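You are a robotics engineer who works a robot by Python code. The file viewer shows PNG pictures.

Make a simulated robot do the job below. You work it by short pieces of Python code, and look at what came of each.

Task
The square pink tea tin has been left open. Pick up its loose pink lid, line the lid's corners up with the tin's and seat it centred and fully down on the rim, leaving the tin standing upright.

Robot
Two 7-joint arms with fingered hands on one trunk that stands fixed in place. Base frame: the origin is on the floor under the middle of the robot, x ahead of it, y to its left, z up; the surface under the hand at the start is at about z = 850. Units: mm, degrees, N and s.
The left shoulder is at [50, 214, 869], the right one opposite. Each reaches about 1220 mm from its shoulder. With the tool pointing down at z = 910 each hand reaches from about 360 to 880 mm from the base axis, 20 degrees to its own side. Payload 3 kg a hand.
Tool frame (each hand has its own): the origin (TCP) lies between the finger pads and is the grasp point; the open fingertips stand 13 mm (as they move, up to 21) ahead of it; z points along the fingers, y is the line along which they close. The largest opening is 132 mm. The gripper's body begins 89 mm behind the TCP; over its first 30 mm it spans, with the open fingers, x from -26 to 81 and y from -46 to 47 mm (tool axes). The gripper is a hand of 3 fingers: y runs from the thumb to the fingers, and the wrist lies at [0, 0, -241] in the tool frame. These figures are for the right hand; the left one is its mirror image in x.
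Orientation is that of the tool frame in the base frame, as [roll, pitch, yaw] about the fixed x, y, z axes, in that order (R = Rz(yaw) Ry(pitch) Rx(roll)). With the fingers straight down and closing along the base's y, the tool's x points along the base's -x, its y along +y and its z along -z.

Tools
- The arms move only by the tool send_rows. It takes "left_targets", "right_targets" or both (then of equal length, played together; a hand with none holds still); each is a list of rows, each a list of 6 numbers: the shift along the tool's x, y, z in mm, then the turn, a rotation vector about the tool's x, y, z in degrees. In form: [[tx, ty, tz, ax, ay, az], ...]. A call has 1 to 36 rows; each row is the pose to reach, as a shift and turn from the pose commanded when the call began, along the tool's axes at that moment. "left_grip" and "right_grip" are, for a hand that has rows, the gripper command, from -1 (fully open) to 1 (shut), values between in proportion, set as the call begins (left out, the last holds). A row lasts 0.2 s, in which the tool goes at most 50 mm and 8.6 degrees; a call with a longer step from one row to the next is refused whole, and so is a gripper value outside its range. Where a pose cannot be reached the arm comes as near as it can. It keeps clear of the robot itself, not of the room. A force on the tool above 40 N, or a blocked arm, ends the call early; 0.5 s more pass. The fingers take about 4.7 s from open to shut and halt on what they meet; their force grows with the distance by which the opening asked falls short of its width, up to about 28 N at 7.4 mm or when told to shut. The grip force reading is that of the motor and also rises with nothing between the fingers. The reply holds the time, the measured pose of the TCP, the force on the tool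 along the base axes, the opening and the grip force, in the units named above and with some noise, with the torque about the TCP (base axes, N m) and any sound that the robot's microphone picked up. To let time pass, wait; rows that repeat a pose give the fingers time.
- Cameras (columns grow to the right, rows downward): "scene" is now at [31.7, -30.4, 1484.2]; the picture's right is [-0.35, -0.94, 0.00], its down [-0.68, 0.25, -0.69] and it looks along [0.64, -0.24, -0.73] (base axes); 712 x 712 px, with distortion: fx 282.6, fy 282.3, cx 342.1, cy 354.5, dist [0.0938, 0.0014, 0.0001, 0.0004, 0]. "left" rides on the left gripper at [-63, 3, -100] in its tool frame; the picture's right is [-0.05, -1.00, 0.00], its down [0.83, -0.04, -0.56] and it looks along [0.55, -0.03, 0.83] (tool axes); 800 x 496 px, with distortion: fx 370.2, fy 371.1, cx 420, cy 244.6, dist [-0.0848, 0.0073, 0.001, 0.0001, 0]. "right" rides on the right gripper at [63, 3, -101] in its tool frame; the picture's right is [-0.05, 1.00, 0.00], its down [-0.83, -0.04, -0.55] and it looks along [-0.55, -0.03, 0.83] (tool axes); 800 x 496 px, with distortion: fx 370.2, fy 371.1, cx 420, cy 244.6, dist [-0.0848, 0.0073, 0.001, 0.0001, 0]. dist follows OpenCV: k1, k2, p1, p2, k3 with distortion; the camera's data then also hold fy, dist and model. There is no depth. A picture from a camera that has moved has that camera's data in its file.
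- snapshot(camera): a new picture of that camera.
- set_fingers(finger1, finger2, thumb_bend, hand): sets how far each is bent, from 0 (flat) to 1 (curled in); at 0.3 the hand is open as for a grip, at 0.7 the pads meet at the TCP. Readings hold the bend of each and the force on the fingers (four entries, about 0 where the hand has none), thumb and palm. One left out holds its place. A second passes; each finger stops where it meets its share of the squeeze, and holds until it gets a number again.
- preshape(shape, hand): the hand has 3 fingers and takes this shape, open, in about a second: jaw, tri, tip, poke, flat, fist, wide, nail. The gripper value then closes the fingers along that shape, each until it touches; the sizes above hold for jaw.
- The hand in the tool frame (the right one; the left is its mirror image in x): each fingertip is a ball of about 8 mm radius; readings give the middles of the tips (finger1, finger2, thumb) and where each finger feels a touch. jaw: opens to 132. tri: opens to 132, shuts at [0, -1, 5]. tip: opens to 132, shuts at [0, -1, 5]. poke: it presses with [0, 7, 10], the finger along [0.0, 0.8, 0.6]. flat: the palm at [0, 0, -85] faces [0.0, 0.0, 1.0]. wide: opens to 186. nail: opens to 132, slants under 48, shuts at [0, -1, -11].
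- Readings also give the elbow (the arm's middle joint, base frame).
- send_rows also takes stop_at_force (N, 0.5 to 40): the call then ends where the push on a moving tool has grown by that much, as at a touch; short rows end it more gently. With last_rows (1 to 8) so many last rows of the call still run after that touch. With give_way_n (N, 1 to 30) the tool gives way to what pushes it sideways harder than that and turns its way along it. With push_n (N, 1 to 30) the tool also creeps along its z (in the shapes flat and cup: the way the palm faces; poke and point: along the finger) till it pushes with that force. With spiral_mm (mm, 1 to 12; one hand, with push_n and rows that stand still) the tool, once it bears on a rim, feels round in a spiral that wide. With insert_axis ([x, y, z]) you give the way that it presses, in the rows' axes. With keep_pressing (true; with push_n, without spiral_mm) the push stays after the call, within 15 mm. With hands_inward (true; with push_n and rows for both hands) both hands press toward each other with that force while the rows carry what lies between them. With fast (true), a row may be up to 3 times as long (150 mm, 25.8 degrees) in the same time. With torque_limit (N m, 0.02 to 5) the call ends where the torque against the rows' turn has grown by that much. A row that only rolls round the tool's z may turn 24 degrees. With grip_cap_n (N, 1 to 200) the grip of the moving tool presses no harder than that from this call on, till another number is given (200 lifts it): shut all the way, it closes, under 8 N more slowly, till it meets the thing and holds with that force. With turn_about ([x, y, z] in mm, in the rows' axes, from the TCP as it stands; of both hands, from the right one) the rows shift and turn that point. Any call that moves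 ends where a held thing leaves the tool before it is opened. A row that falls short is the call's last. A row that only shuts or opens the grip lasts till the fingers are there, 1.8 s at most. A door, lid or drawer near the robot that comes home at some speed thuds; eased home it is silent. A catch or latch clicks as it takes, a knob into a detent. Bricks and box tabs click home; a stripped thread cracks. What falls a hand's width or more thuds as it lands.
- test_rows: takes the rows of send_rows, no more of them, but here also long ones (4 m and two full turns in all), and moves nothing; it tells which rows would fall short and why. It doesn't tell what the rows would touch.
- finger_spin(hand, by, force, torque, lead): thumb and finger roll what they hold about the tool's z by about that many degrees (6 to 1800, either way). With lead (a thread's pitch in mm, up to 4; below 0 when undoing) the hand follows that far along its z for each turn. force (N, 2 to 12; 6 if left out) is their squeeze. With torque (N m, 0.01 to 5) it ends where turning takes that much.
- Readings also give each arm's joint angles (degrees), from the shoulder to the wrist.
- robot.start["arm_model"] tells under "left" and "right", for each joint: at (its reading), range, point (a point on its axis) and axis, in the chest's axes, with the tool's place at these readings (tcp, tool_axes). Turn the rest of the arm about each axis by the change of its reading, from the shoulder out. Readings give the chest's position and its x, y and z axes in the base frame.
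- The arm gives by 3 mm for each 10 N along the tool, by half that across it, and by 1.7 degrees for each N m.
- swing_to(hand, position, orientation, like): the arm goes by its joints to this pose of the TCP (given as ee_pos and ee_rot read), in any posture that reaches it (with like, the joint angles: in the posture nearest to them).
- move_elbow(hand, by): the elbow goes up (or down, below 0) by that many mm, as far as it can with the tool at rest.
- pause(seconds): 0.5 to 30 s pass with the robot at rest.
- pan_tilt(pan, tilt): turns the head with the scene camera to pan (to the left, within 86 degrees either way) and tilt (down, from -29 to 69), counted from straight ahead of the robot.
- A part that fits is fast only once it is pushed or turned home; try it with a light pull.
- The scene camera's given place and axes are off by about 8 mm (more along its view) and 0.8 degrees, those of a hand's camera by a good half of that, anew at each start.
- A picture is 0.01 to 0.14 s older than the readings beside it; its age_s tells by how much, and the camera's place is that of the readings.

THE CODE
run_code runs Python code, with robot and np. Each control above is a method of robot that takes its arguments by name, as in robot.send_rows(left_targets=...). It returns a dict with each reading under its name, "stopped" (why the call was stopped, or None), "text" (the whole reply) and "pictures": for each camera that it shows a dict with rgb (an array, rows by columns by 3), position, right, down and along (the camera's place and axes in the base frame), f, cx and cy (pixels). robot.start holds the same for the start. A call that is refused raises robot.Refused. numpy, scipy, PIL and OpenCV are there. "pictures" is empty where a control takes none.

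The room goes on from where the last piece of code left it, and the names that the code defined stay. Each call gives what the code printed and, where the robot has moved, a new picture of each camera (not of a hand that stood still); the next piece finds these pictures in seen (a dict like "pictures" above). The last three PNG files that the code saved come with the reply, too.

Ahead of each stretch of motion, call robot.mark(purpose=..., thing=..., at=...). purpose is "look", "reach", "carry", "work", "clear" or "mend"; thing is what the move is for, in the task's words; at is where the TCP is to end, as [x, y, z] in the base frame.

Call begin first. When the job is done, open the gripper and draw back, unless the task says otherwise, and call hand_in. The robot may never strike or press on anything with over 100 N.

Request:
begin()

```text
The code runs in /workdir/runs/start0.
t: 0.0
left_ee_pos: [533.5, 24.3, 1131.7]
left_ee_rot: [180.0, 0.1, 159.0]
left_force: [-0.7, -0.2, 0.1]
left_moment: [0.01, 0.0, -0.03]
left_width: 132.0
left_grasp_force: 0.1
left_shape: jaw
left_bend: [0.3, 0.3, 0.3]
left_finger forces: [0.0, 0.0, 0.1, 0.0, 0.0, 0.0]
left_fingertips: [[-12.4, 74.1, 5.0], [11.6, 73.7, 4.3], [-0.7, -75.1, 4.2]]
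left_joint angles: [-26.3, 6.2, 3.2, 16.3, -6.0, 32.0, 92.7]
left_elbow: [306.6, 124.6, 1457.3]
right_ee_pos: [480.0, -547.0, 1115.1]
right_ee_rot: [-179.9, -0.1, 159.0]
right_force: [0.3, 0.6, 0.1]
right_moment: [-0.02, -0.01, 0.02]
right_width: 131.9
right_grasp_force: 0.1
right_shape: jaw
right_bend: [0.3, 0.3, 0.3]
right_finger forces: [0.1, 0.0, 0.1, 0.0, 0.1, 0.0]
right_fingertips: [[12.0, 73.6, 4.5], [-12.3, 74.2, 5.2], [0.6, -75.1, 3.7]]
right_joint angles: [35.0, 7.5, 1.8, 15.5, -3.3, 31.8, -105.6]
right_elbow: [280.5, -396.8, 1443.4]
chest position: [0.7, -0.0, 952.8]
chest axes: [[1.0, 0.0, 0.0], [0.0, 1.0, 0.0], [0.0, 0.0, 1.0]]
head pan, tilt: [-20.4, 46.6]
at 0 s; pictures: scene, right, left
```

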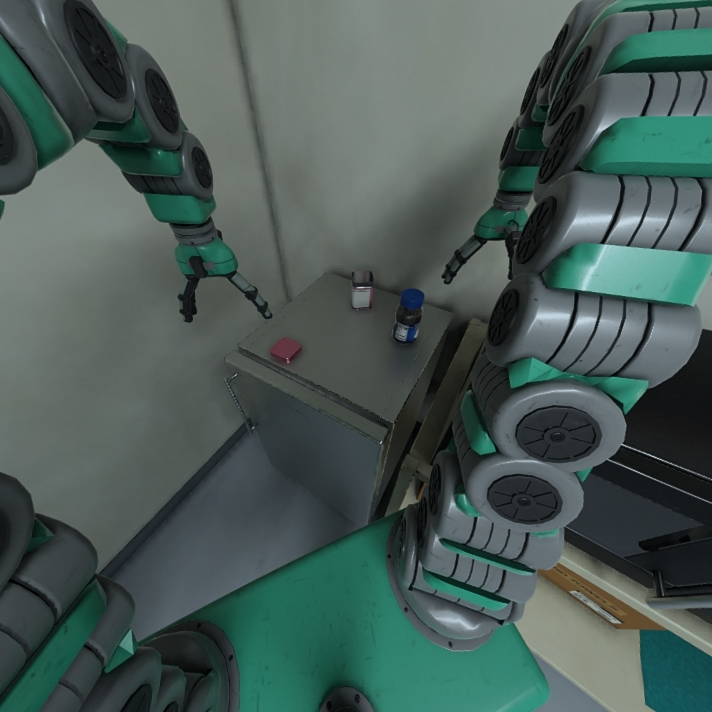

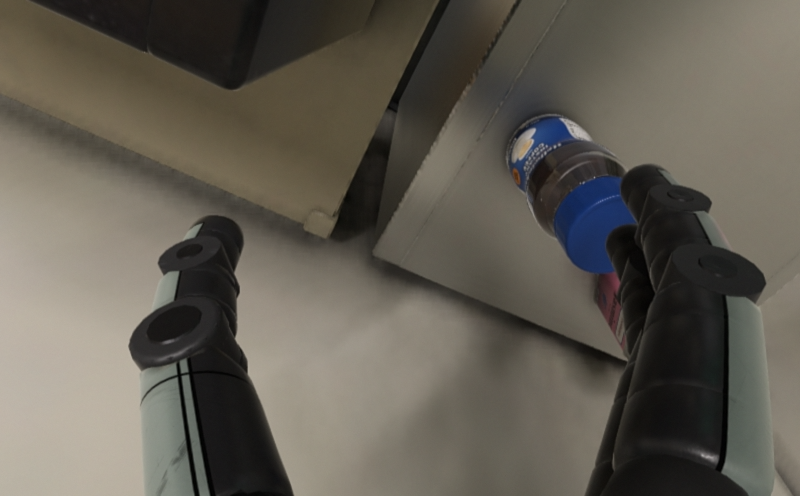

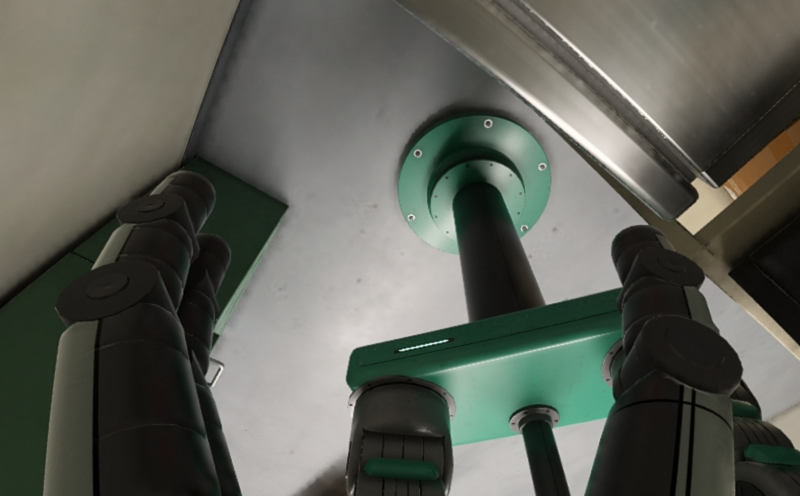

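```python
import cv2, numpy as np
from PIL import Image
print(robot.start.keys())
P=robot.start['pictures']
for k,p in P.items():
    print(k,{a:(b if a!='rgb' else b.shape) for a,b in p.items()})
print(robot.start['arm_model'])
def crop(p,x0,y0,x1,y1,s,name):
    im=Image.fromarray(p['rgb'][y0:y1,x0:x1]).resize(((x1-x0)*s,(y1-y0)*s),Image.BICUBIC); im.save(name)
crop(P['scene'],215,245,465,455,4,'a.png')
```

```text
dict_keys(['stopped', 'text', 't', 'left_ee_pos', 'left_ee_rot', 'left_force', 'left_moment', 'left_width', 'left_grasp_force', 'left_shape', 'left_bend', 'left_finger forces', 'left_fingertips', 'left_joint angles', 'left_elbow', 'right_ee_pos', 'right_ee_rot', 'right_force', 'right_moment', 'right_width', 'right_grasp_force', 'right_shape', 'right_bend', 'right_finger forces', 'right_fingertips', 'right_joint angles', 'right_elbow', 'chest position', 'chest axes', 'head pan, tilt', 'pictures', 'arm_model'])
scene {'position': array([  31.7,  -30.4, 1484.2]), 'right': array([-0.3492, -0.9371,  0.    ]), 'down': array([-0.6813,  0.2539, -0.6866]), 'along': array([ 0.6434, -0.2397, -0.7271]), 'f': 282.6, 'cx': 342.1, 'cy': 354.5, 'fy': 282.3, 'dist': array([0.0938, 0.0014, 0.0001, 0.0004, 0.    ]), 'model': 'radial', 'age_s': 0.026, 'rgb': (712, 712, 3)}
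right {'position': array([ 422.6, -521.3, 1216.1]), 'right': array([0.4074, 0.9133, 0.    ]), 'down': array([ 0.7596, -0.3389,  0.5552]), 'along': array([ 0.507 , -0.2262, -0.8317]), 'f': 370.2, 'cx': 420.0, 'cy': 244.6, 'fy': 371.1, 'dist': array([-0.0848,  0.0073,  0.001 ,  0.0001,  0.    ]), 'model': 'radial', 'age_s': 0.026, 'rgb': (496, 800, 3)}
left {'position': array([ 592.2,    5.2, 1233.4]), 'right': array([-0.3096, -0.9508, -0.0011]), 'down': array([-0.7918,  0.2572,  0.5541]), 'along': array([-0.5266,  0.1724, -0.8325]), 'f': 370.2, 'cx': 420.0, 'cy': 244.6, 'fy': 371.1, 'dist': array([-0.0848,  0.0073,  0.001 ,  0.0001,  0.    ]), 'model': 'radial', 'age_s': 0.023, 'rgb': (496, 800, 3)}
{'left': {'at': [-26.33, 6.16, 3.17, 16.32, -6.03, 32.03, 92.68], 'range': [[-141.0, 141.0], [-24.0, 37.0], [-36.0, 36.0], [-17.0, 37.0], [-164.0, 164.0], [-39.0, 39.0], [-172.0, 172.0]], 'point': [[50.0, 213.7, -85.0], [71.8, 203.0, 149.3], [116.7, 185.4, 292.9], [304.9, 124.5, 502.1], [373.9, 94.3, 510.1], [532.7, 24.7, 419.7], [532.7, 24.7, 359.7]], 'axis': [[0.0, 0.0, 1.0], [1.3304, 2.6889, 0.0], [-1.7, 0.8412, 0.6343], [1.6376, 3.6253, -0.4184], [-0.9107, 0.3991, -0.1063], [1.2042, 2.7477, -0.0003], [-0.0001, 0.0001, 1.0]], 'slides': [False, False, False, False, False, False, False], 'tcp': [532.8, 24.7, 178.4], 'tool_axes': [[-0.9337, 0.3581, -0.0002], [0.3581, 0.9337, -0.0001], [0.0001, -0.0001, -1.0]]}, 'right': {'at': [34.96, 7.51, 1.79, 15.54, -3.32, 31.76, -105.64], 'range': [[-141.0, 141.0], [-24.0, 37.0], [-36.0, 36.0], [-17.0, 37.0], [-164.0, 164.0], [-39.0, 39.0], [-172.0, 172.0]], 'point': [[50.0, -213.8, -85.0], [74.2, -230.7, 148.3], [120.4, -265.9, 288.2], [280.9, -398.3, 489.2], [341.4, -443.3, 496.1], [480.1, -546.4, 403.8], [480.1, -546.4, 343.8]], 'axis':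 [[0.0, 0.0, -1.0], [1.7189, 2.4587, 0.0], [1.514, -1.0585, -0.7665], [2.3658, 3.2171, 0.2304], [0.7991, -0.5942, 0.0913], [1.7901, 2.4074, 0.0], [-0.0004, 0.0003, -1.0]], 'slides': [False, False, False, False, False, False, False], 'tcp': [480.0, -546.3, 162.5], 'tool_axes': [[-0.9336, 0.3582, 0.0005], [0.3582, 0.9336, 0.0002], [-0.0004, 0.0003, -1.0]]}}
at 0 s; pictures: a.png
```

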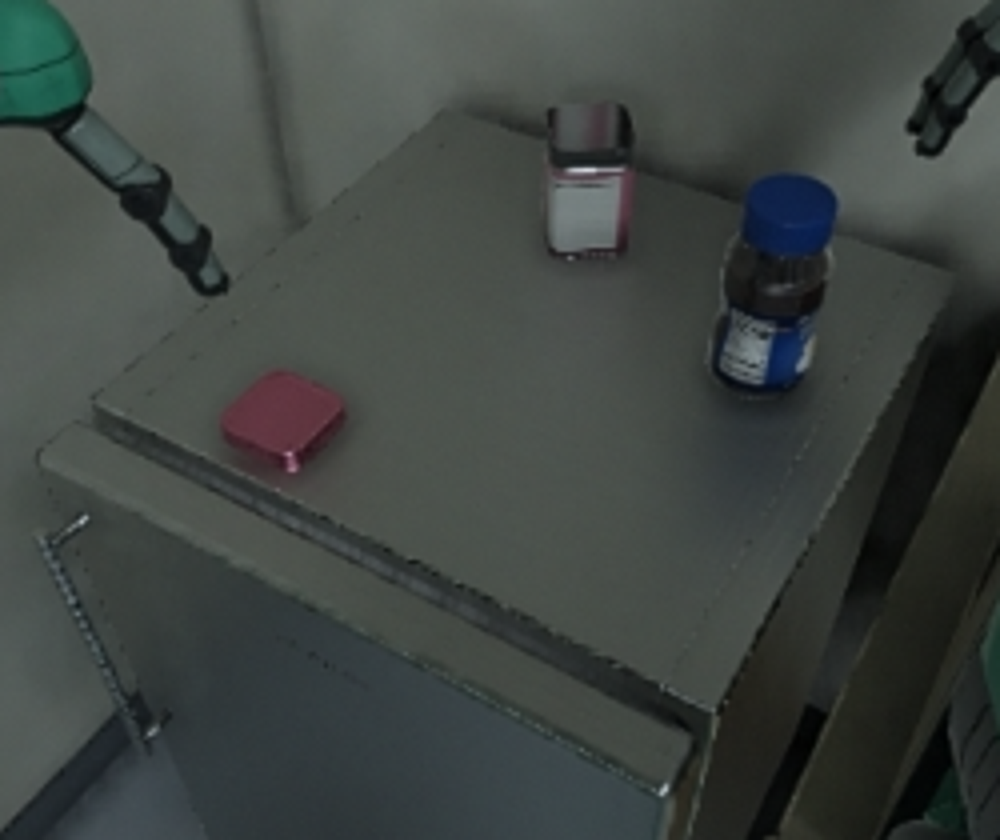

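```python
from scipy.spatial.transform import Rotation as Rot
def K(p): return np.array([[p['f'],0,p['cx']],[0,p['fy'],p['cy']],[0,0,1.]])
def Rc(p): return np.array([p['right'],p['down'],p['along']]).T
def ray(p,u,v):
    x=cv2.undistortPointsIter(np.array([[[u,v]]],float),K(p),np.array(p['dist'],float),None,None,(3,100,1e-9))[0,0]
    d=Rc(p)@np.array([x[0],x[1],1]); return d/np.linalg.norm(d)
def onz(p,u,v,z):
    d=ray(p,u,v); o=np.array(p['position']); return o+d*(z-o[2])/d[2]
def proj(p,X):
    X=np.atleast_2d(np.array(X,float)); c=(X-p['position'])@Rc(p)
    return cv2.projectPoints(c,np.zeros(3),np.zeros(3),K(p),np.array(p['dist'],float))[0][:,0]
def tri(*obs):
    A=np.zeros((3,3));b=np.zeros(3)
    for p,u,v in obs:
        d=ray(p,u,v);M=np.eye(3)-np.outer(d,d);A+=M;b+=M@p['position']
    X=np.linalg.solve(A,b); return X,[np.round(proj(p,X)[0]-[u,v],1) for p,u,v in obs]
def avg(cam,n=6):
    ps=[robot.snapshot(camera=cam)['pictures'][cam] for i in range(n)]
    q=dict(ps[-1]); q['rgb']=np.mean([a['rgb'].astype(float) for a in ps],0).round().astype(np.uint8)
    for k in ['position','right','down','along']: q[k]=np.mean([a[k] for a in ps],0)
    return q
def crop(p,x0,y0,x1,y1,s,name,gain=1.0,pts=None,lines=None):
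    a=np.clip((p['rgb'][y0:y1,x0:x1]/255.)**(1/gain)*255,0,255).astype(np.uint8)
    im=cv2.resize(a,None,fx=s,fy=s,interpolation=cv2.INTER_CUBIC)
    T=lambda q:(int(round((q[0]-x0+.5)*s-.5)),int(round((q[1]-y0+.5)*s-.5)))
    if pts is not None:
        for q in pts: cv2.circle(im,T(q),2,(0,255,0),-1)
    if lines is not None:
        for l in lines:
            for i in range(len(l)-1): cv2.line(im,T(l[i]),T(l[i+1]),(0,255,255),1)
    Image.fromarray(im).save(name)
S0=avg('scene',8); R0=avg('right',4)
crop(S0,262,325,312,375,18,'a.png',1.4)
crop(S0,337,262,387,317,18,'b.png',1.4)
crop(R0,480,90,700,390,3,'c.png',1.4)
```

```text
at 0 s; pictures: a.png, b.png, c.png
```

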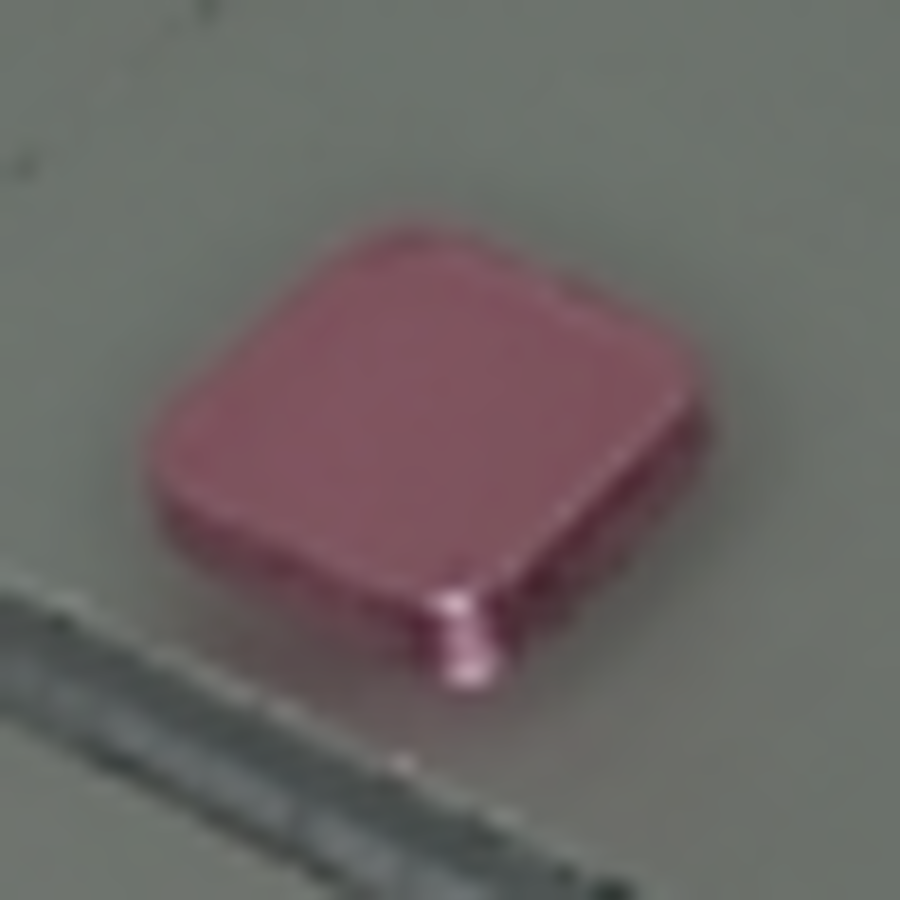

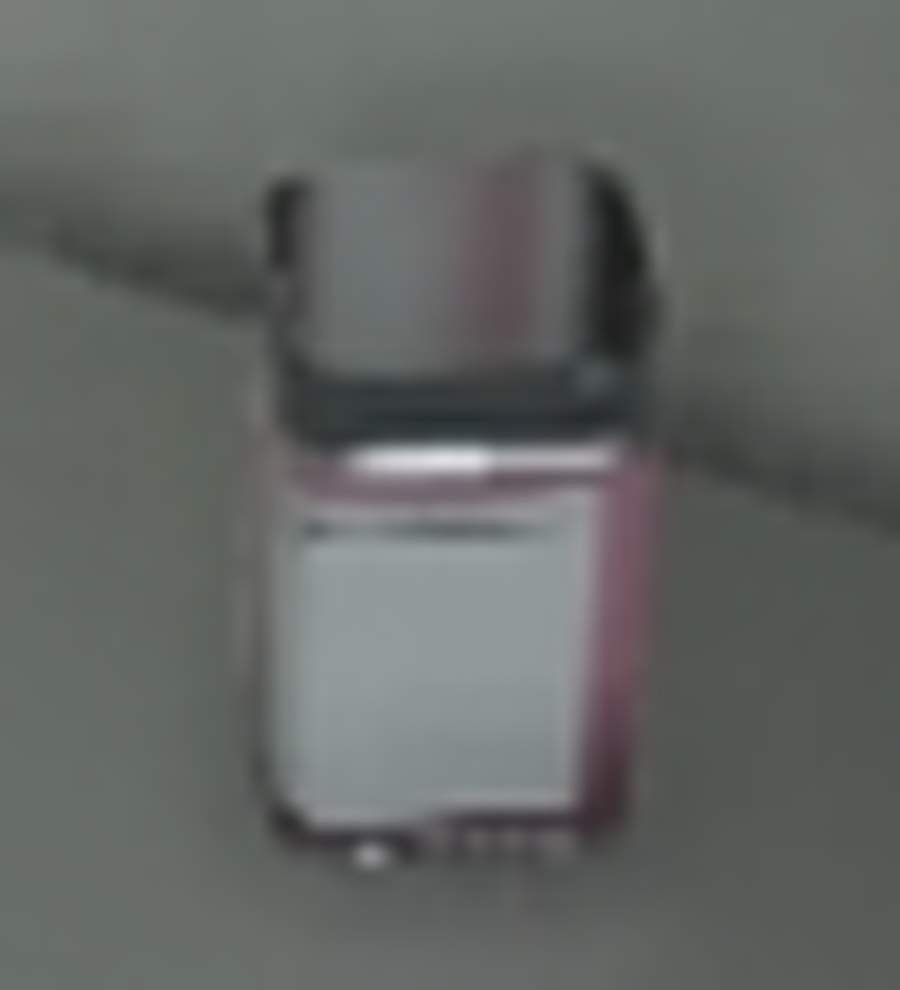

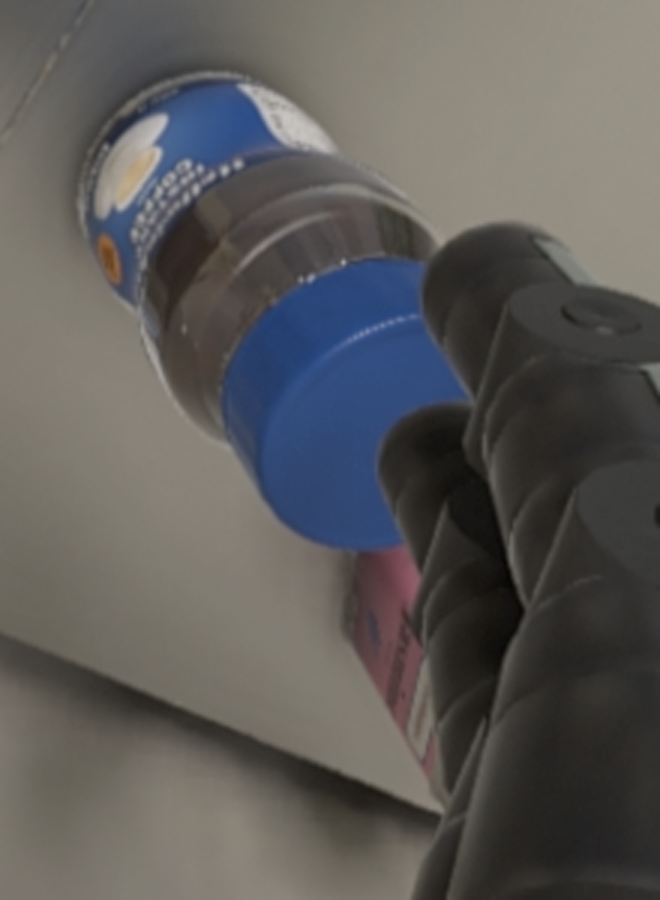

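```python
np.set_printoptions(precision=1,suppress=True)
def un(x0,y0,s): return lambda u,v:(x0+(u+.5)/s-.5,y0+(v+.5)/s-.5)
f=un(215,245,4)
print('fridge corner',tri((S0,*f(955,272)),(R0,373,254)))
print('cap',tri((S0,*f(791,200)),(R0,*un(480,90,3)(380,430))))
for z in [850]:
    for n,q in dict(bl=(446,109),br=(955,272),fr=(716,712),fl=(95,402)).items(): print(n,onz(S0,*f(*q),z))
    g=un(262,325,18)
    C=np.array([onz(S0,*g(*q),z+16) for q in [(400,190),(740,365),(470,630),(110,465)]]);print(C,C.mean(0))
    for i in range(4):
        d=C[(i+1)%4]-C[i];print(np.linalg.norm(d),np.degrees(np.arctan2(d[1],d[0])))
    g=un(337,262,18)
    a=onz(S0,*g(260,865),z);b=onz(S0,*g(635,850),z);print(a,b,np.linalg.norm(a-b))
    for h in [90,100,110,120]:
        print(h,[onz(S0,*g(*q),z+h) for q in [(275,378),(655,368),(630,150),(265,165)]])
    print('jar',onz(S0,*f(760,365),z))
```

```text
fridge corner (array([ 637. , -674.4,  854.4]), [array([1.2, 0.8]), array([3.3, 2.3])])
cap (array([ 597.8, -457. , 1007.7]), [array([0.7, 1.4]), array([3.8, 5.2])])
bl [1066.1 -343.8  850. ]
br [ 646.4 -677.6  850. ]
fr [ 328.6 -278.2  850. ]
fl [745.   52.3 850. ]
[[ 724.3  -88.9  866. ]
 [ 660.3 -133.9  866. ]
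 [ 615.7  -76.5  866. ]
 [ 673.8  -28.7  866. ]] [668.5 -82.  866. ]
78.14901056346855 -144.88854362818134
72.66111927401701 127.8939619487789
75.2620362112229 39.50500194275621
78.62153758146141 -50.047165205956894
[ 791.6 -347.8  850. ] [ 769.5 -420.3  850. ] 75.80909057473407
90 [array([ 822.9, -361. ,  940. ]), array([ 800.1, -430.6,  940. ]), array([ 874.1, -458.7,  940. ]), array([ 895.1, -387.6,  940. ])]
100 [array([ 808.3, -354.9,  950. ]), array([ 786. , -423.2,  950. ]), array([ 858.6, -450.9,  950. ]), array([ 879.2, -381. ,  950. ])]
110 [array([ 793.8, -348.8,  960. ]), array([ 771.9, -415.9,  960. ]), array([ 843.1, -443. ,  960. ]), array([ 863.4, -374.4,  960. ])]
120 [array([ 779.3, -342.8,  970. ]), array([ 757.8, -408.5,  970. ]), array([ 827.6, -435.1,  970. ]), array([ 847.5, -367.9,  970. ])]
jar [ 600.1 -460.6  850. ]
at 0 s; pictures: none, as the robot has not moved
```

```python
from scipy.spatial.transform import Slerp
def RR(rpy): return Rot.from_euler('xyz',rpy,degrees=True)
def down(yaw,tilt=0): return RR([180,0,yaw])*Rot.from_euler('y',-tilt,degrees=True)
cur={'p':np.array(robot.start['right_ee_pos'],float),'R':RR(robot.start['right_ee_rot'])}
def row(p,R,c=None):
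    c=c or cur
    return list(c['R'].inv().apply(np.array(p,float)-c['p']))+list((c['R'].inv()*R).as_rotvec(degrees=True))
print(down(160,10).apply([0,0,1])*100)
for t in [0,5,10]:
  for z in [1000,955]:
    print('tin',t,z,robot.test_rows(right_targets=[row([820,-396,z],down(160,t))])['text'])
for y in [128,218]:
    print('lid',y,robot.test_rows(right_targets=[row([668,-82,980],down(y)),row([668,-82,862],down(y))])['text'])
```

```text
[ 16.3  -5.9 -98.5]
tin 0 1000 right hand would fall short: row 1 (row 1: joint 6 at its end (1 is at the shoulder); short by 65.0 mm and 0.0 degrees; no clear posture reaches the last pose from here; it does with the tool turned by [6.0, -14.0, 0.0] degrees about the base axes)
right fingertips at the last pose, as now bent (base frame): [[834.0, -321.0, 997.0], [857.0, -330.0, 997.0], [795.0, -466.0, 998.0]]
tin 0 955 right hand would fall short: row 1 (row 1: joint 6 at its end (1 is at the shoulder); short by 33.0 mm and 0.0 degrees; no clear posture reaches the last pose from here; it does with the tool turned by [6.0, -14.0, 0.0] degrees about the base axes)
right fingertips at the last pose, as now bent (base frame): [[834.0, -321.0, 952.0], [857.0, -330.0, 952.0], [795.0, -466.0, 953.0]]
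tin 5 1000 right hand would fall short: row 1 (row 1: joint 6 at its end (1 is at the shoulder); short by 13.0 mm and 0.0 degrees; no clear posture reaches the last pose from here; it does with the tool turned by [14.0, -5.0, 1.0] degrees about the base axes)
right fingertips at the last pose, as now bent (base frame): [[835.0, -322.0, 996.0], [857.0, -330.0, 998.0], [795.0, -466.0, 998.0]]
tin 5 955 every row is in reach
right fingertips at the last pose, as now bent (base frame): [[835.0, -322.0, 951.0], [857.0, -330.0, 953.0], [795.0, -466.0, 953.0]]
tin 10 1000 every row is in reach
right fingertips at the last pose, as now bent (base frame): [[835.0, -322.0, 995.0], [857.0, -330.0, 999.0], [795.0, -466.0, 998.0]]
tin 10 955 every row is in reach
right fingertips at the last pose, as now bent (base frame): [[835.0, -322.0, 950.0], [858.0, -330.0, 954.0], [795.0, -466.0, 953.0]]
lid 128 every row is in reach
right fingertips at the last pose, as now bent (base frame): [[719.0, -26.0, 859.0], [734.0, -45.0, 859.0], [609.0, -127.0, 860.0]]
lid 218 every row is in reach
right fingertips at the last pose, as now bent (base frame): [[613.0, -30.0, 859.0], [632.0, -15.0, 859.0], [715.0, -140.0, 860.0]]
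at 0 s; pictures: scene
```

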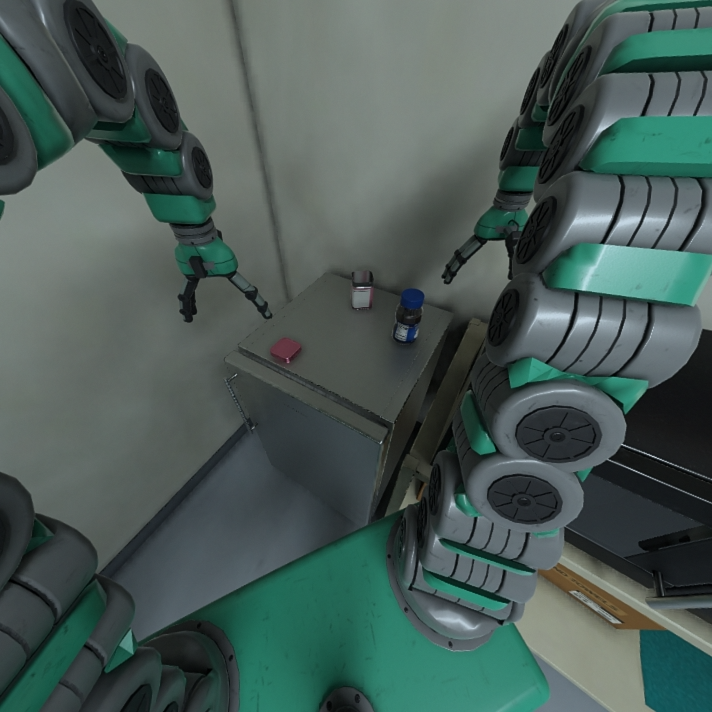

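```python
def T(poses):
    t=robot.test_rows(right_targets=[row(p,R) for p,R in poses])['text']; return t.split('\n')[0][:330]
for t in [8,10,12]:
  for p in [[820,-396,1020],[820,-396,1050],[840,-405,1000]]:
    print('tin',t,p,T([(p,down(160,t))]))
for y in [128,218]:
    print('lid',y,T([([590,-300,1080],down((y+159)/2,8)),([650,-95,980],down(y,10)),([668,-82,862],down(y,10))]))
```

```text
tin 8 [820, -396, 1020] every row is in reach
tin 8 [820, -396, 1050] right hand would fall short: row 1 (row 1: joint 6 at its end (1 is at the shoulder); short by 24.0 mm and 1.0 degrees; no clear posture reaches the last pose from here; it does with the tool turned by [6.0, -14.0, 1.0] degrees about the base axes)
tin 8 [840, -405, 1000] right hand would fall short: row 1 (row 1: joint 6 at its end (1 is at the shoulder); short by 23.0 mm and 0.0 degrees; no clear posture reaches the last pose from here; it does with the tool turned by [6.0, -14.0, 1.0] degrees about the base axes)
tin 10 [820, -396, 1020] every row is in reach
tin 10 [820, -396, 1050] every row is in reach
tin 10 [840, -405, 1000] every row is in reach
tin 12 [820, -396, 1020] every row is in reach
tin 12 [820, -396, 1050] every row is in reach
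tin 12 [840, -405, 1000] every row is in reach
lid 128 right hand would fall short: row 3 (row 3: the arm would meet the other arm; short by 90.0 mm and 0.0 degrees; another posture of the arm reaches the last pose)
lid 218 every row is in reach
at 0 s; pictures: scene
```

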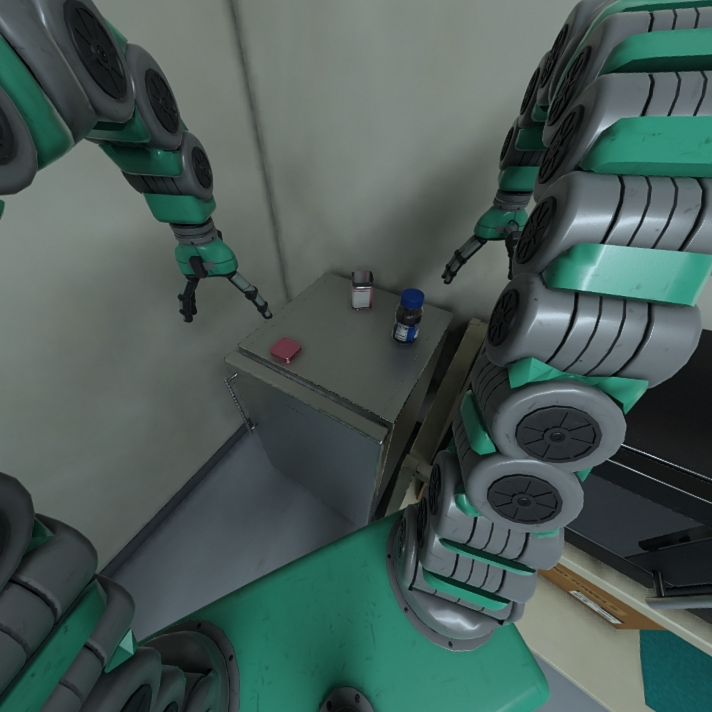

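```python
Rt0=RR(robot.start['right_ee_rot']); pt0=np.array(robot.start['right_ee_pos'])
camP=Rt0.inv().apply(P['right']['position']-pt0); camR=Rt0.inv().as_matrix()@Rc(P['right'])
def camat(p,R):
    q=dict(P['right']); q['position']=np.array(p)+R.apply(camP); M=R.as_matrix()@camR
    q['right'],q['down'],q['along']=M.T; return q
for p,y,t in [([590,-300,1070],180,6),([580,-330,1080],172,6),([600,-300,1070],170,7),([650,-100,950],218,10)]:
    print(p,y,proj(camat(p,down(y,t)),[[818,-395,960],[818,-395,850],[668,-82,866]]).tolist())
```

```text
[590, -300, 1070] 180 [[332.8930911967086, 354.0404440033277], [348.4972641487391, 273.87030219468664], [663.9140808759449, 151.10210246302694]]
[580, -330, 1080] 172 [[400.73942743617613, 353.1398937456902], [403.56739585441153, 275.77605078306124], [708.7740923602777, 119.4788069846609]]
[600, -300, 1070] 170 [[373.9083492967839, 350.0708463059219], [381.6546599903881, 269.70993774071354], [693.4791822362689, 92.86942337398395]]
[650, -100, 950] 218 [[-1568.166475939699, 149.06968964743166], [-157.20511637002653, 87.07672129183047], [426.35866238921443, 162.37481328443036]]
at 0 s; pictures: none, as the robot has not moved
```

```python
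from scipy.interpolate import CubicSpline
def path(poses,step=35,ang=6,ease=True):
    ps=np.array([cur['p']]+[np.array(p,float) for p,R in poses]); Rs=Rot.concatenate([cur['R']]+[R for p,R in poses])
    seg=[max(np.linalg.norm(ps[i+1]-ps[i])/step,np.degrees((Rs[i].inv()*Rs[i+1]).magnitude())/ang,1e-3) for i in range(len(ps)-1)]
    s=np.r_[0,np.cumsum(seg)]; n=max(1,int(np.ceil(s[-1]*(1.2 if ease else 1))))
    u=np.arange(1,n+1)/n
    if ease: u=0.6*u+0.4*(3*u**2-2*u**3)
    u=np.clip(u*s[-1],0,s[-1])
    from scipy.interpolate import PchipInterpolator
    pp=PchipInterpolator(s,ps)(u); rr=Slerp(s,Rs)(u)
    return [(pp[i],rr[i]) for i in range(n)]
def show(r):
    print('stopped:',r['stopped'])
    print('\n'.join(l for l in r['text'].split('\n') if not l.startswith(('left_','chest','head'))))
def go(poses,step=35,ang=6,ease=True,**kw):
    pl=path(poses,step,ang,ease)
    r=robot.send_rows(right_targets=[row(p,R) for p,R in pl],**kw)
    if r['stopped']: cur['p']=np.array(r['right_ee_pos'],float); cur['R']=RR(r['right_ee_rot'])
    else: cur['p'],cur['R']=pl[-1]
    show(r); return r
robot.mark(purpose='reach',thing='pink lid',at=[668,-82,862])
r=go([([585,-315,1075],down(177,6))])
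R1=avg('right',4)
crop(R1,290,220,470,420,5,'a.png',1.3)
```

```text
stopped: None
t: 2.2
right_ee_pos: [584.2, -313.0, 1077.5]
right_ee_rot: [-180.0, 5.9, 176.8]
right_force: [0.0, -0.1, 0.4]
right_moment: [0.01, 0.01, 0.0]
right_width: 131.9
right_grasp_force: 0.0
right_shape: jaw
right_bend: [0.3, 0.3, 0.3]
right_finger forces: [0.1, 0.0, 0.1, 0.1, 0.1, 0.1]
right_fingertips: [[12.0, 73.6, 4.5], [-12.3, 74.2, 5.2], [0.6, -75.1, 3.7]]
right_joint angles: [16.2, 5.8, -4.0, 19.7, 8.9, 26.0, -101.7]
right_elbow: [324.1, -251.7, 1436.3]
right joints allow a turn about the tool's z of: [290.0, -80.0]
at 2 s; pictures: scene, right, a.png
```

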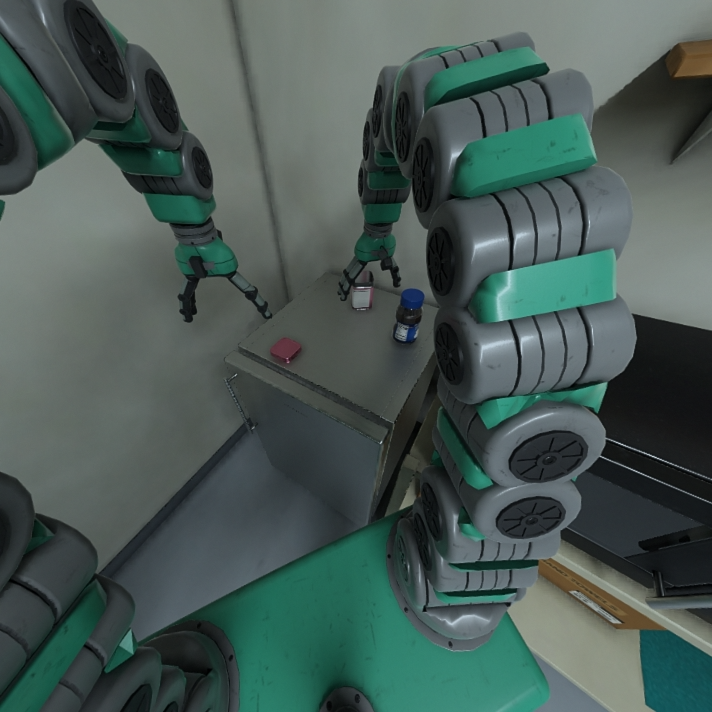

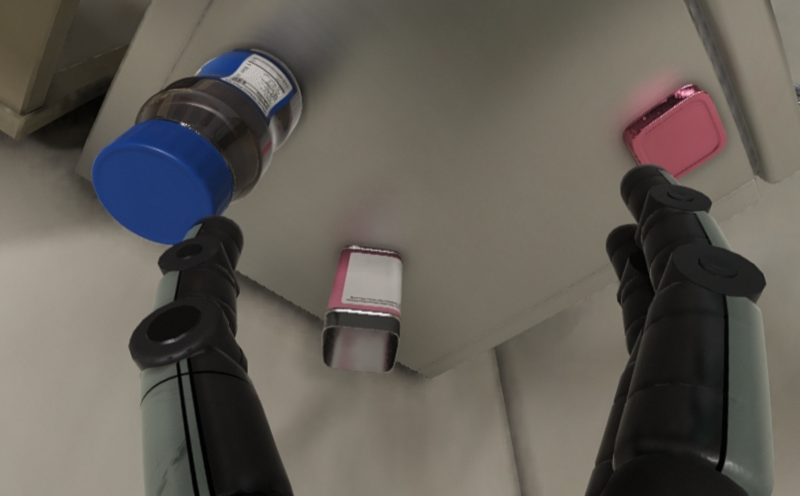

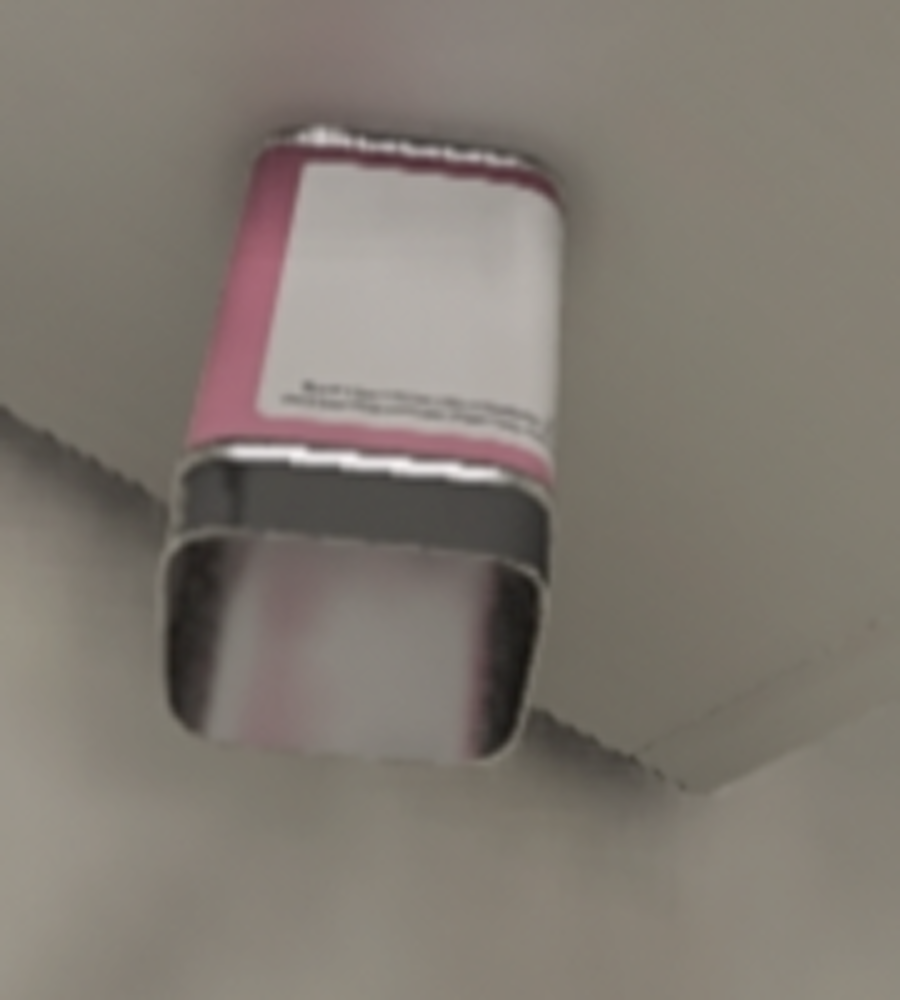

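```python
from scipy.optimize import least_squares
def rsq(cx,cy,z,yaw,w,rad,n=8,m=8):
    pts=[];h=w/2-rad
    for k in range(4):
        c,s=np.cos(k*np.pi/2),np.sin(k*np.pi/2);M=np.array([[c,-s],[s,c]])
        for t in np.linspace(-h,h,m,endpoint=False): pts.append(M@[w/2,t])
        for a in np.linspace(0,np.pi/2,n,endpoint=False): pts.append(M@[h+rad*np.cos(a),h+rad*np.sin(a)])
    pts=np.array(pts+[pts[0]]);a=np.radians(yaw);M=np.array([[np.cos(a),-np.sin(a)],[np.sin(a),np.cos(a)]])
    pts=pts@M.T+[cx,cy];return np.c_[pts,np.full(len(pts),z)]
def sd(X,cx,cy,yaw,w,rad):
    a=np.radians(yaw);M=np.array([[np.cos(a),-np.sin(a)],[np.sin(a),np.cos(a)]])
    q=np.abs((X[:,:2]-[cx,cy])@M)-(w/2-rad)
    return np.linalg.norm(np.maximum(q,0),axis=1)+np.minimum(q.max(1),0)-rad
g=un(290,220,5)
rim1=[g(*q) for q in [(175,546),(200,532),(240,530),(330,539),(420,550),(490,557),(525,568),(546,595),(538,660),(525,725),(508,752),(480,762),(400,757),(300,749),(210,740),(180,725),(164,690),(162,620),(165,570)]]
bot1=[g(*q) for q in [(275,135),(320,124),(400,134),(480,146),(530,156),(560,180)]]
for z in [955,960,965,970]:
    X=np.array([onz(R1,*q,z) for q in rim1]); s=least_squares(lambda x:sd(X,*x),[818,-395,-20,72,12]); print(z,s.x,np.abs(s.fun).max())
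    for zb in [850,855]: print('   ',zb,sd(np.array([onz(R1,*q,zb) for q in bot1]),*s.x))
print(tri((R1,*g(708,797)),(S0,*f(446,109))))
print(tri((R1,88,180),(R0,373,254)))
crop(R1,610,70,740,190,7,'a.png',1.3,lines=[proj(R1,rsq(668.5,-82,866,38,75,13))])
crop(R1,40,100,300,300,4,'b.png',1.3)
```

```text
955 [ 821.6 -398.7  -15.5   73.8   13.8] 0.8839249986504143
    850 [ 8.3 11.4 11.3 10.7  9.7  6.5]
    855 [12.2 15.7 15.6 14.9 13.9 10.1]
960 [ 814.5 -396.6  -15.5   72.1   13.5] 0.8634828928580234
    850 [2.9 4.8 4.7 4.1 3.3 1.7]
    855 [6.3 9.1 9.  8.3 7.4 4.7]
965 [ 807.3 -394.5  -15.5   70.4   13.2] 0.8430400414933246
    850 [-1.3 -1.8 -1.9 -2.5 -2.9 -1. ]
    855 [1.2 2.5 2.4 1.7 1.  0.4]
970 [ 800.2 -392.3  -15.5   68.7   12.8] 0.8225989301604102
    850 [-2.2 -8.3 -8.5 -9.1 -7.8 -0.8]
    855 [-2.1 -4.1 -4.2 -4.9 -4.9 -1.2]
(array([1068.6, -344.6,  847.8]), [array([-0.1,  0.4]), array([-0. ,  0.2])])
(array([ 656. , -691.4,  825.2]), [array([ 0.1, -5.2]), array([0.7, 4.4])])
at 2 s; pictures: a.png, b.png
```

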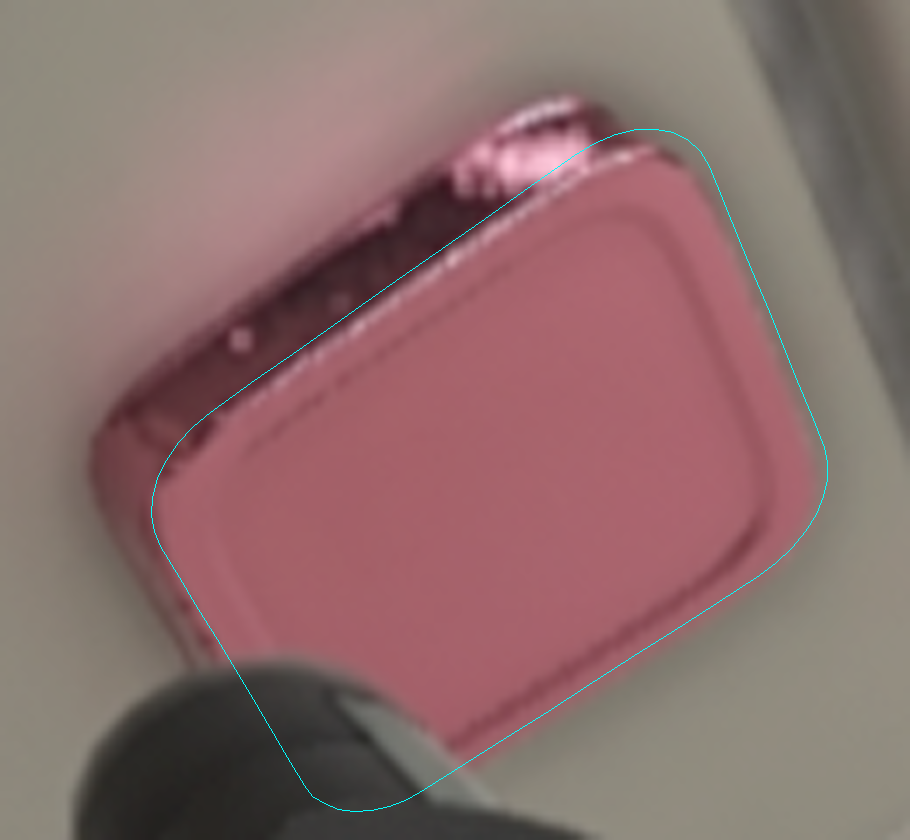

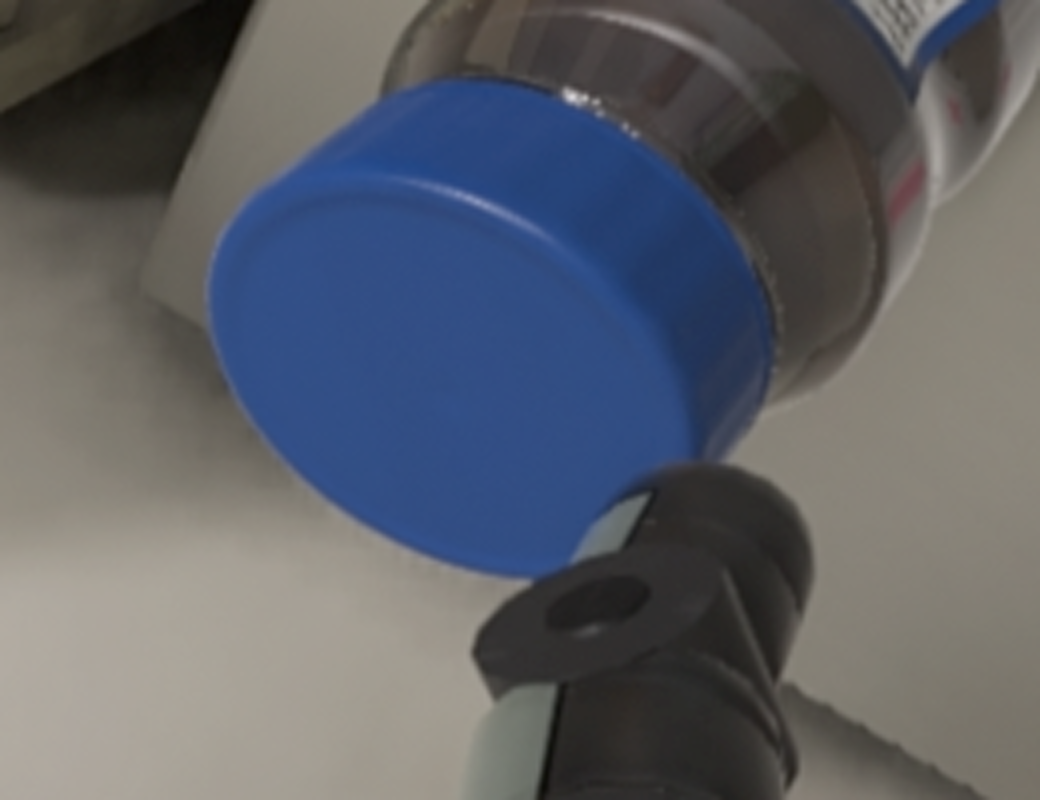

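```python
r1=r
Rg=down(218,9)
pg=np.array([670,-81,864.])
r=go([([640,-150,990],down(208,8.5)),(pg-Rg.apply([0,0,60]),Rg)],right_grip=-0.55)
r2=r
R2=avg('right',4); S2=avg('scene',4)
crop(R2,290,60,570,310,4,'a.png',1.3)
```

```text
stopped: None
t: 4.8
right_ee_pos: [661.2, -86.7, 924.9]
right_ee_rot: [-180.0, 8.7, -142.2]
right_force: [-0.1, 0.3, -0.3]
right_moment: [0.0, -0.03, 0.01]
right_width: 99.7
right_grasp_force: 0.0
right_shape: jaw
right_bend: [0.39, 0.39, 0.4]
right_finger forces: [0.0, 0.0, 0.1, 0.0, 0.0, 0.0]
right_fingertips: [[12.7, 58.5, 4.5], [-11.3, 58.7, 4.9], [0.3, -59.8, 3.8]]
right_joint angles: [-7.1, 11.0, -2.4, 20.7, 9.8, 18.9, -122.7]
right_elbow: [421.3, -146.4, 1344.6]
right joints allow a turn about the tool's z of: [300.0, -60.0]
at 5 s; pictures: scene, right, a.png
```

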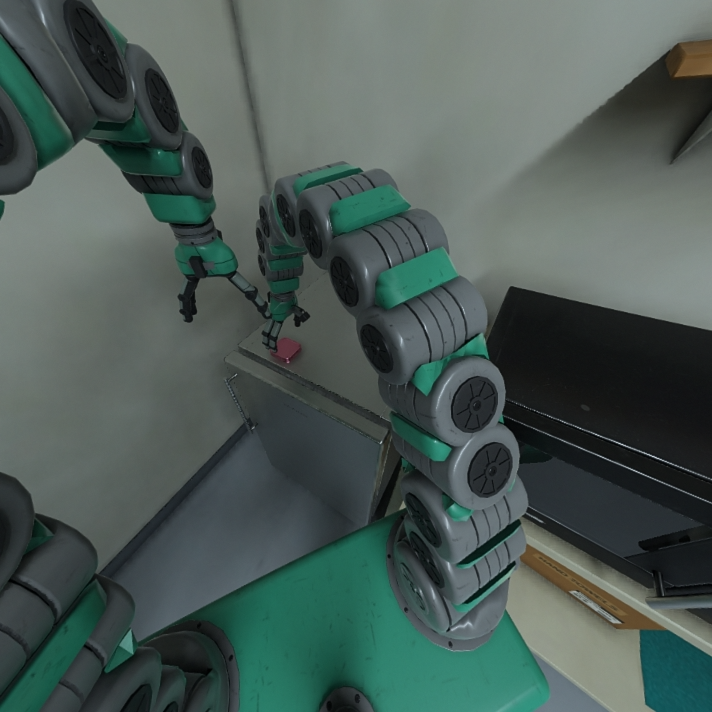

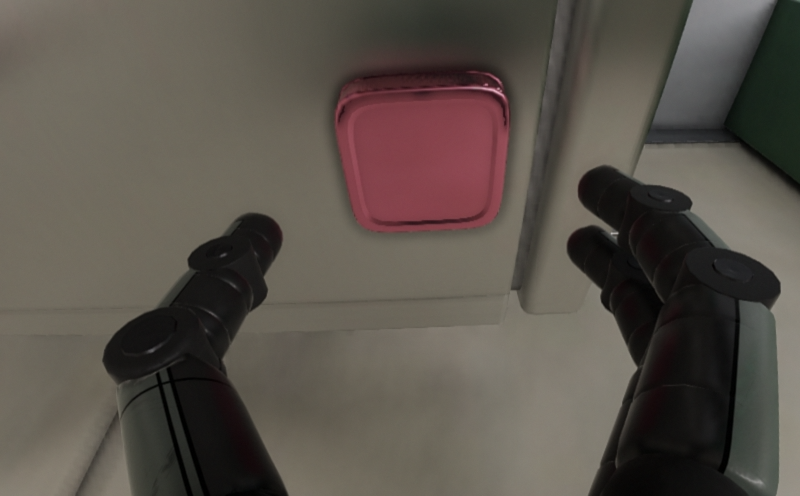

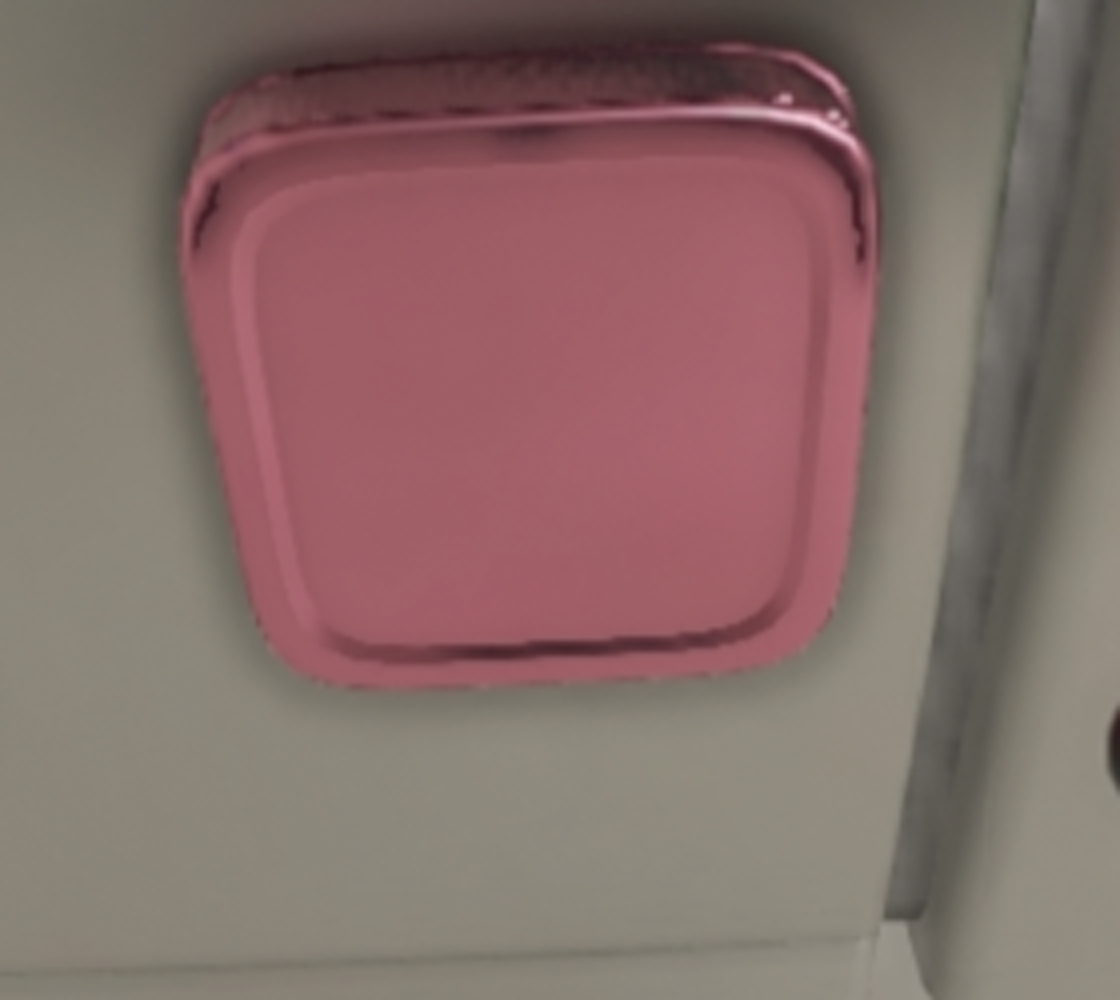

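```python
np.set_printoptions(precision=2,suppress=True)
def toolcam(d=np.zeros(6)):
    q=dict(P['right']); q['position']=camP+d[:3]; M=camR@Rot.from_rotvec(d[3:],degrees=True).as_matrix(); q['right'],q['down'],q['along']=M.T; return q
def ballc(q,c,rad=8):
    v=np.array(c)-q['position'];D=np.linalg.norm(v);v/=D;a=np.cross(v,[0,1,0]);a/=np.linalg.norm(a);b=np.cross(v,a)
    t=np.linspace(0,2*np.pi,40)[:,None];rr=rad*D/np.sqrt(D*D-rad*rad)
    return proj(q,c+rr*(np.cos(t)*a+np.sin(t)*b))
tips2=np.mean([robot.snapshot(camera='right').get('right_fingertips',r2['right_fingertips']) for i in range(3)],0);print(tips2,camP)
L=[ballc(toolcam(),c) for c in tips2]
crop(R2,545,145,675,295,7,'a.png',2.0,lines=L)
crop(R2,190,190,310,310,7,'b.png',2.0,lines=L)
```

```text
[[ 12.7  58.5   4.5]
 [-11.3  58.7   4.9]
 [  0.3 -59.8   3.8]] [  62.97    3.25 -100.9 ]
at 5 s; pictures: a.png, b.png
```

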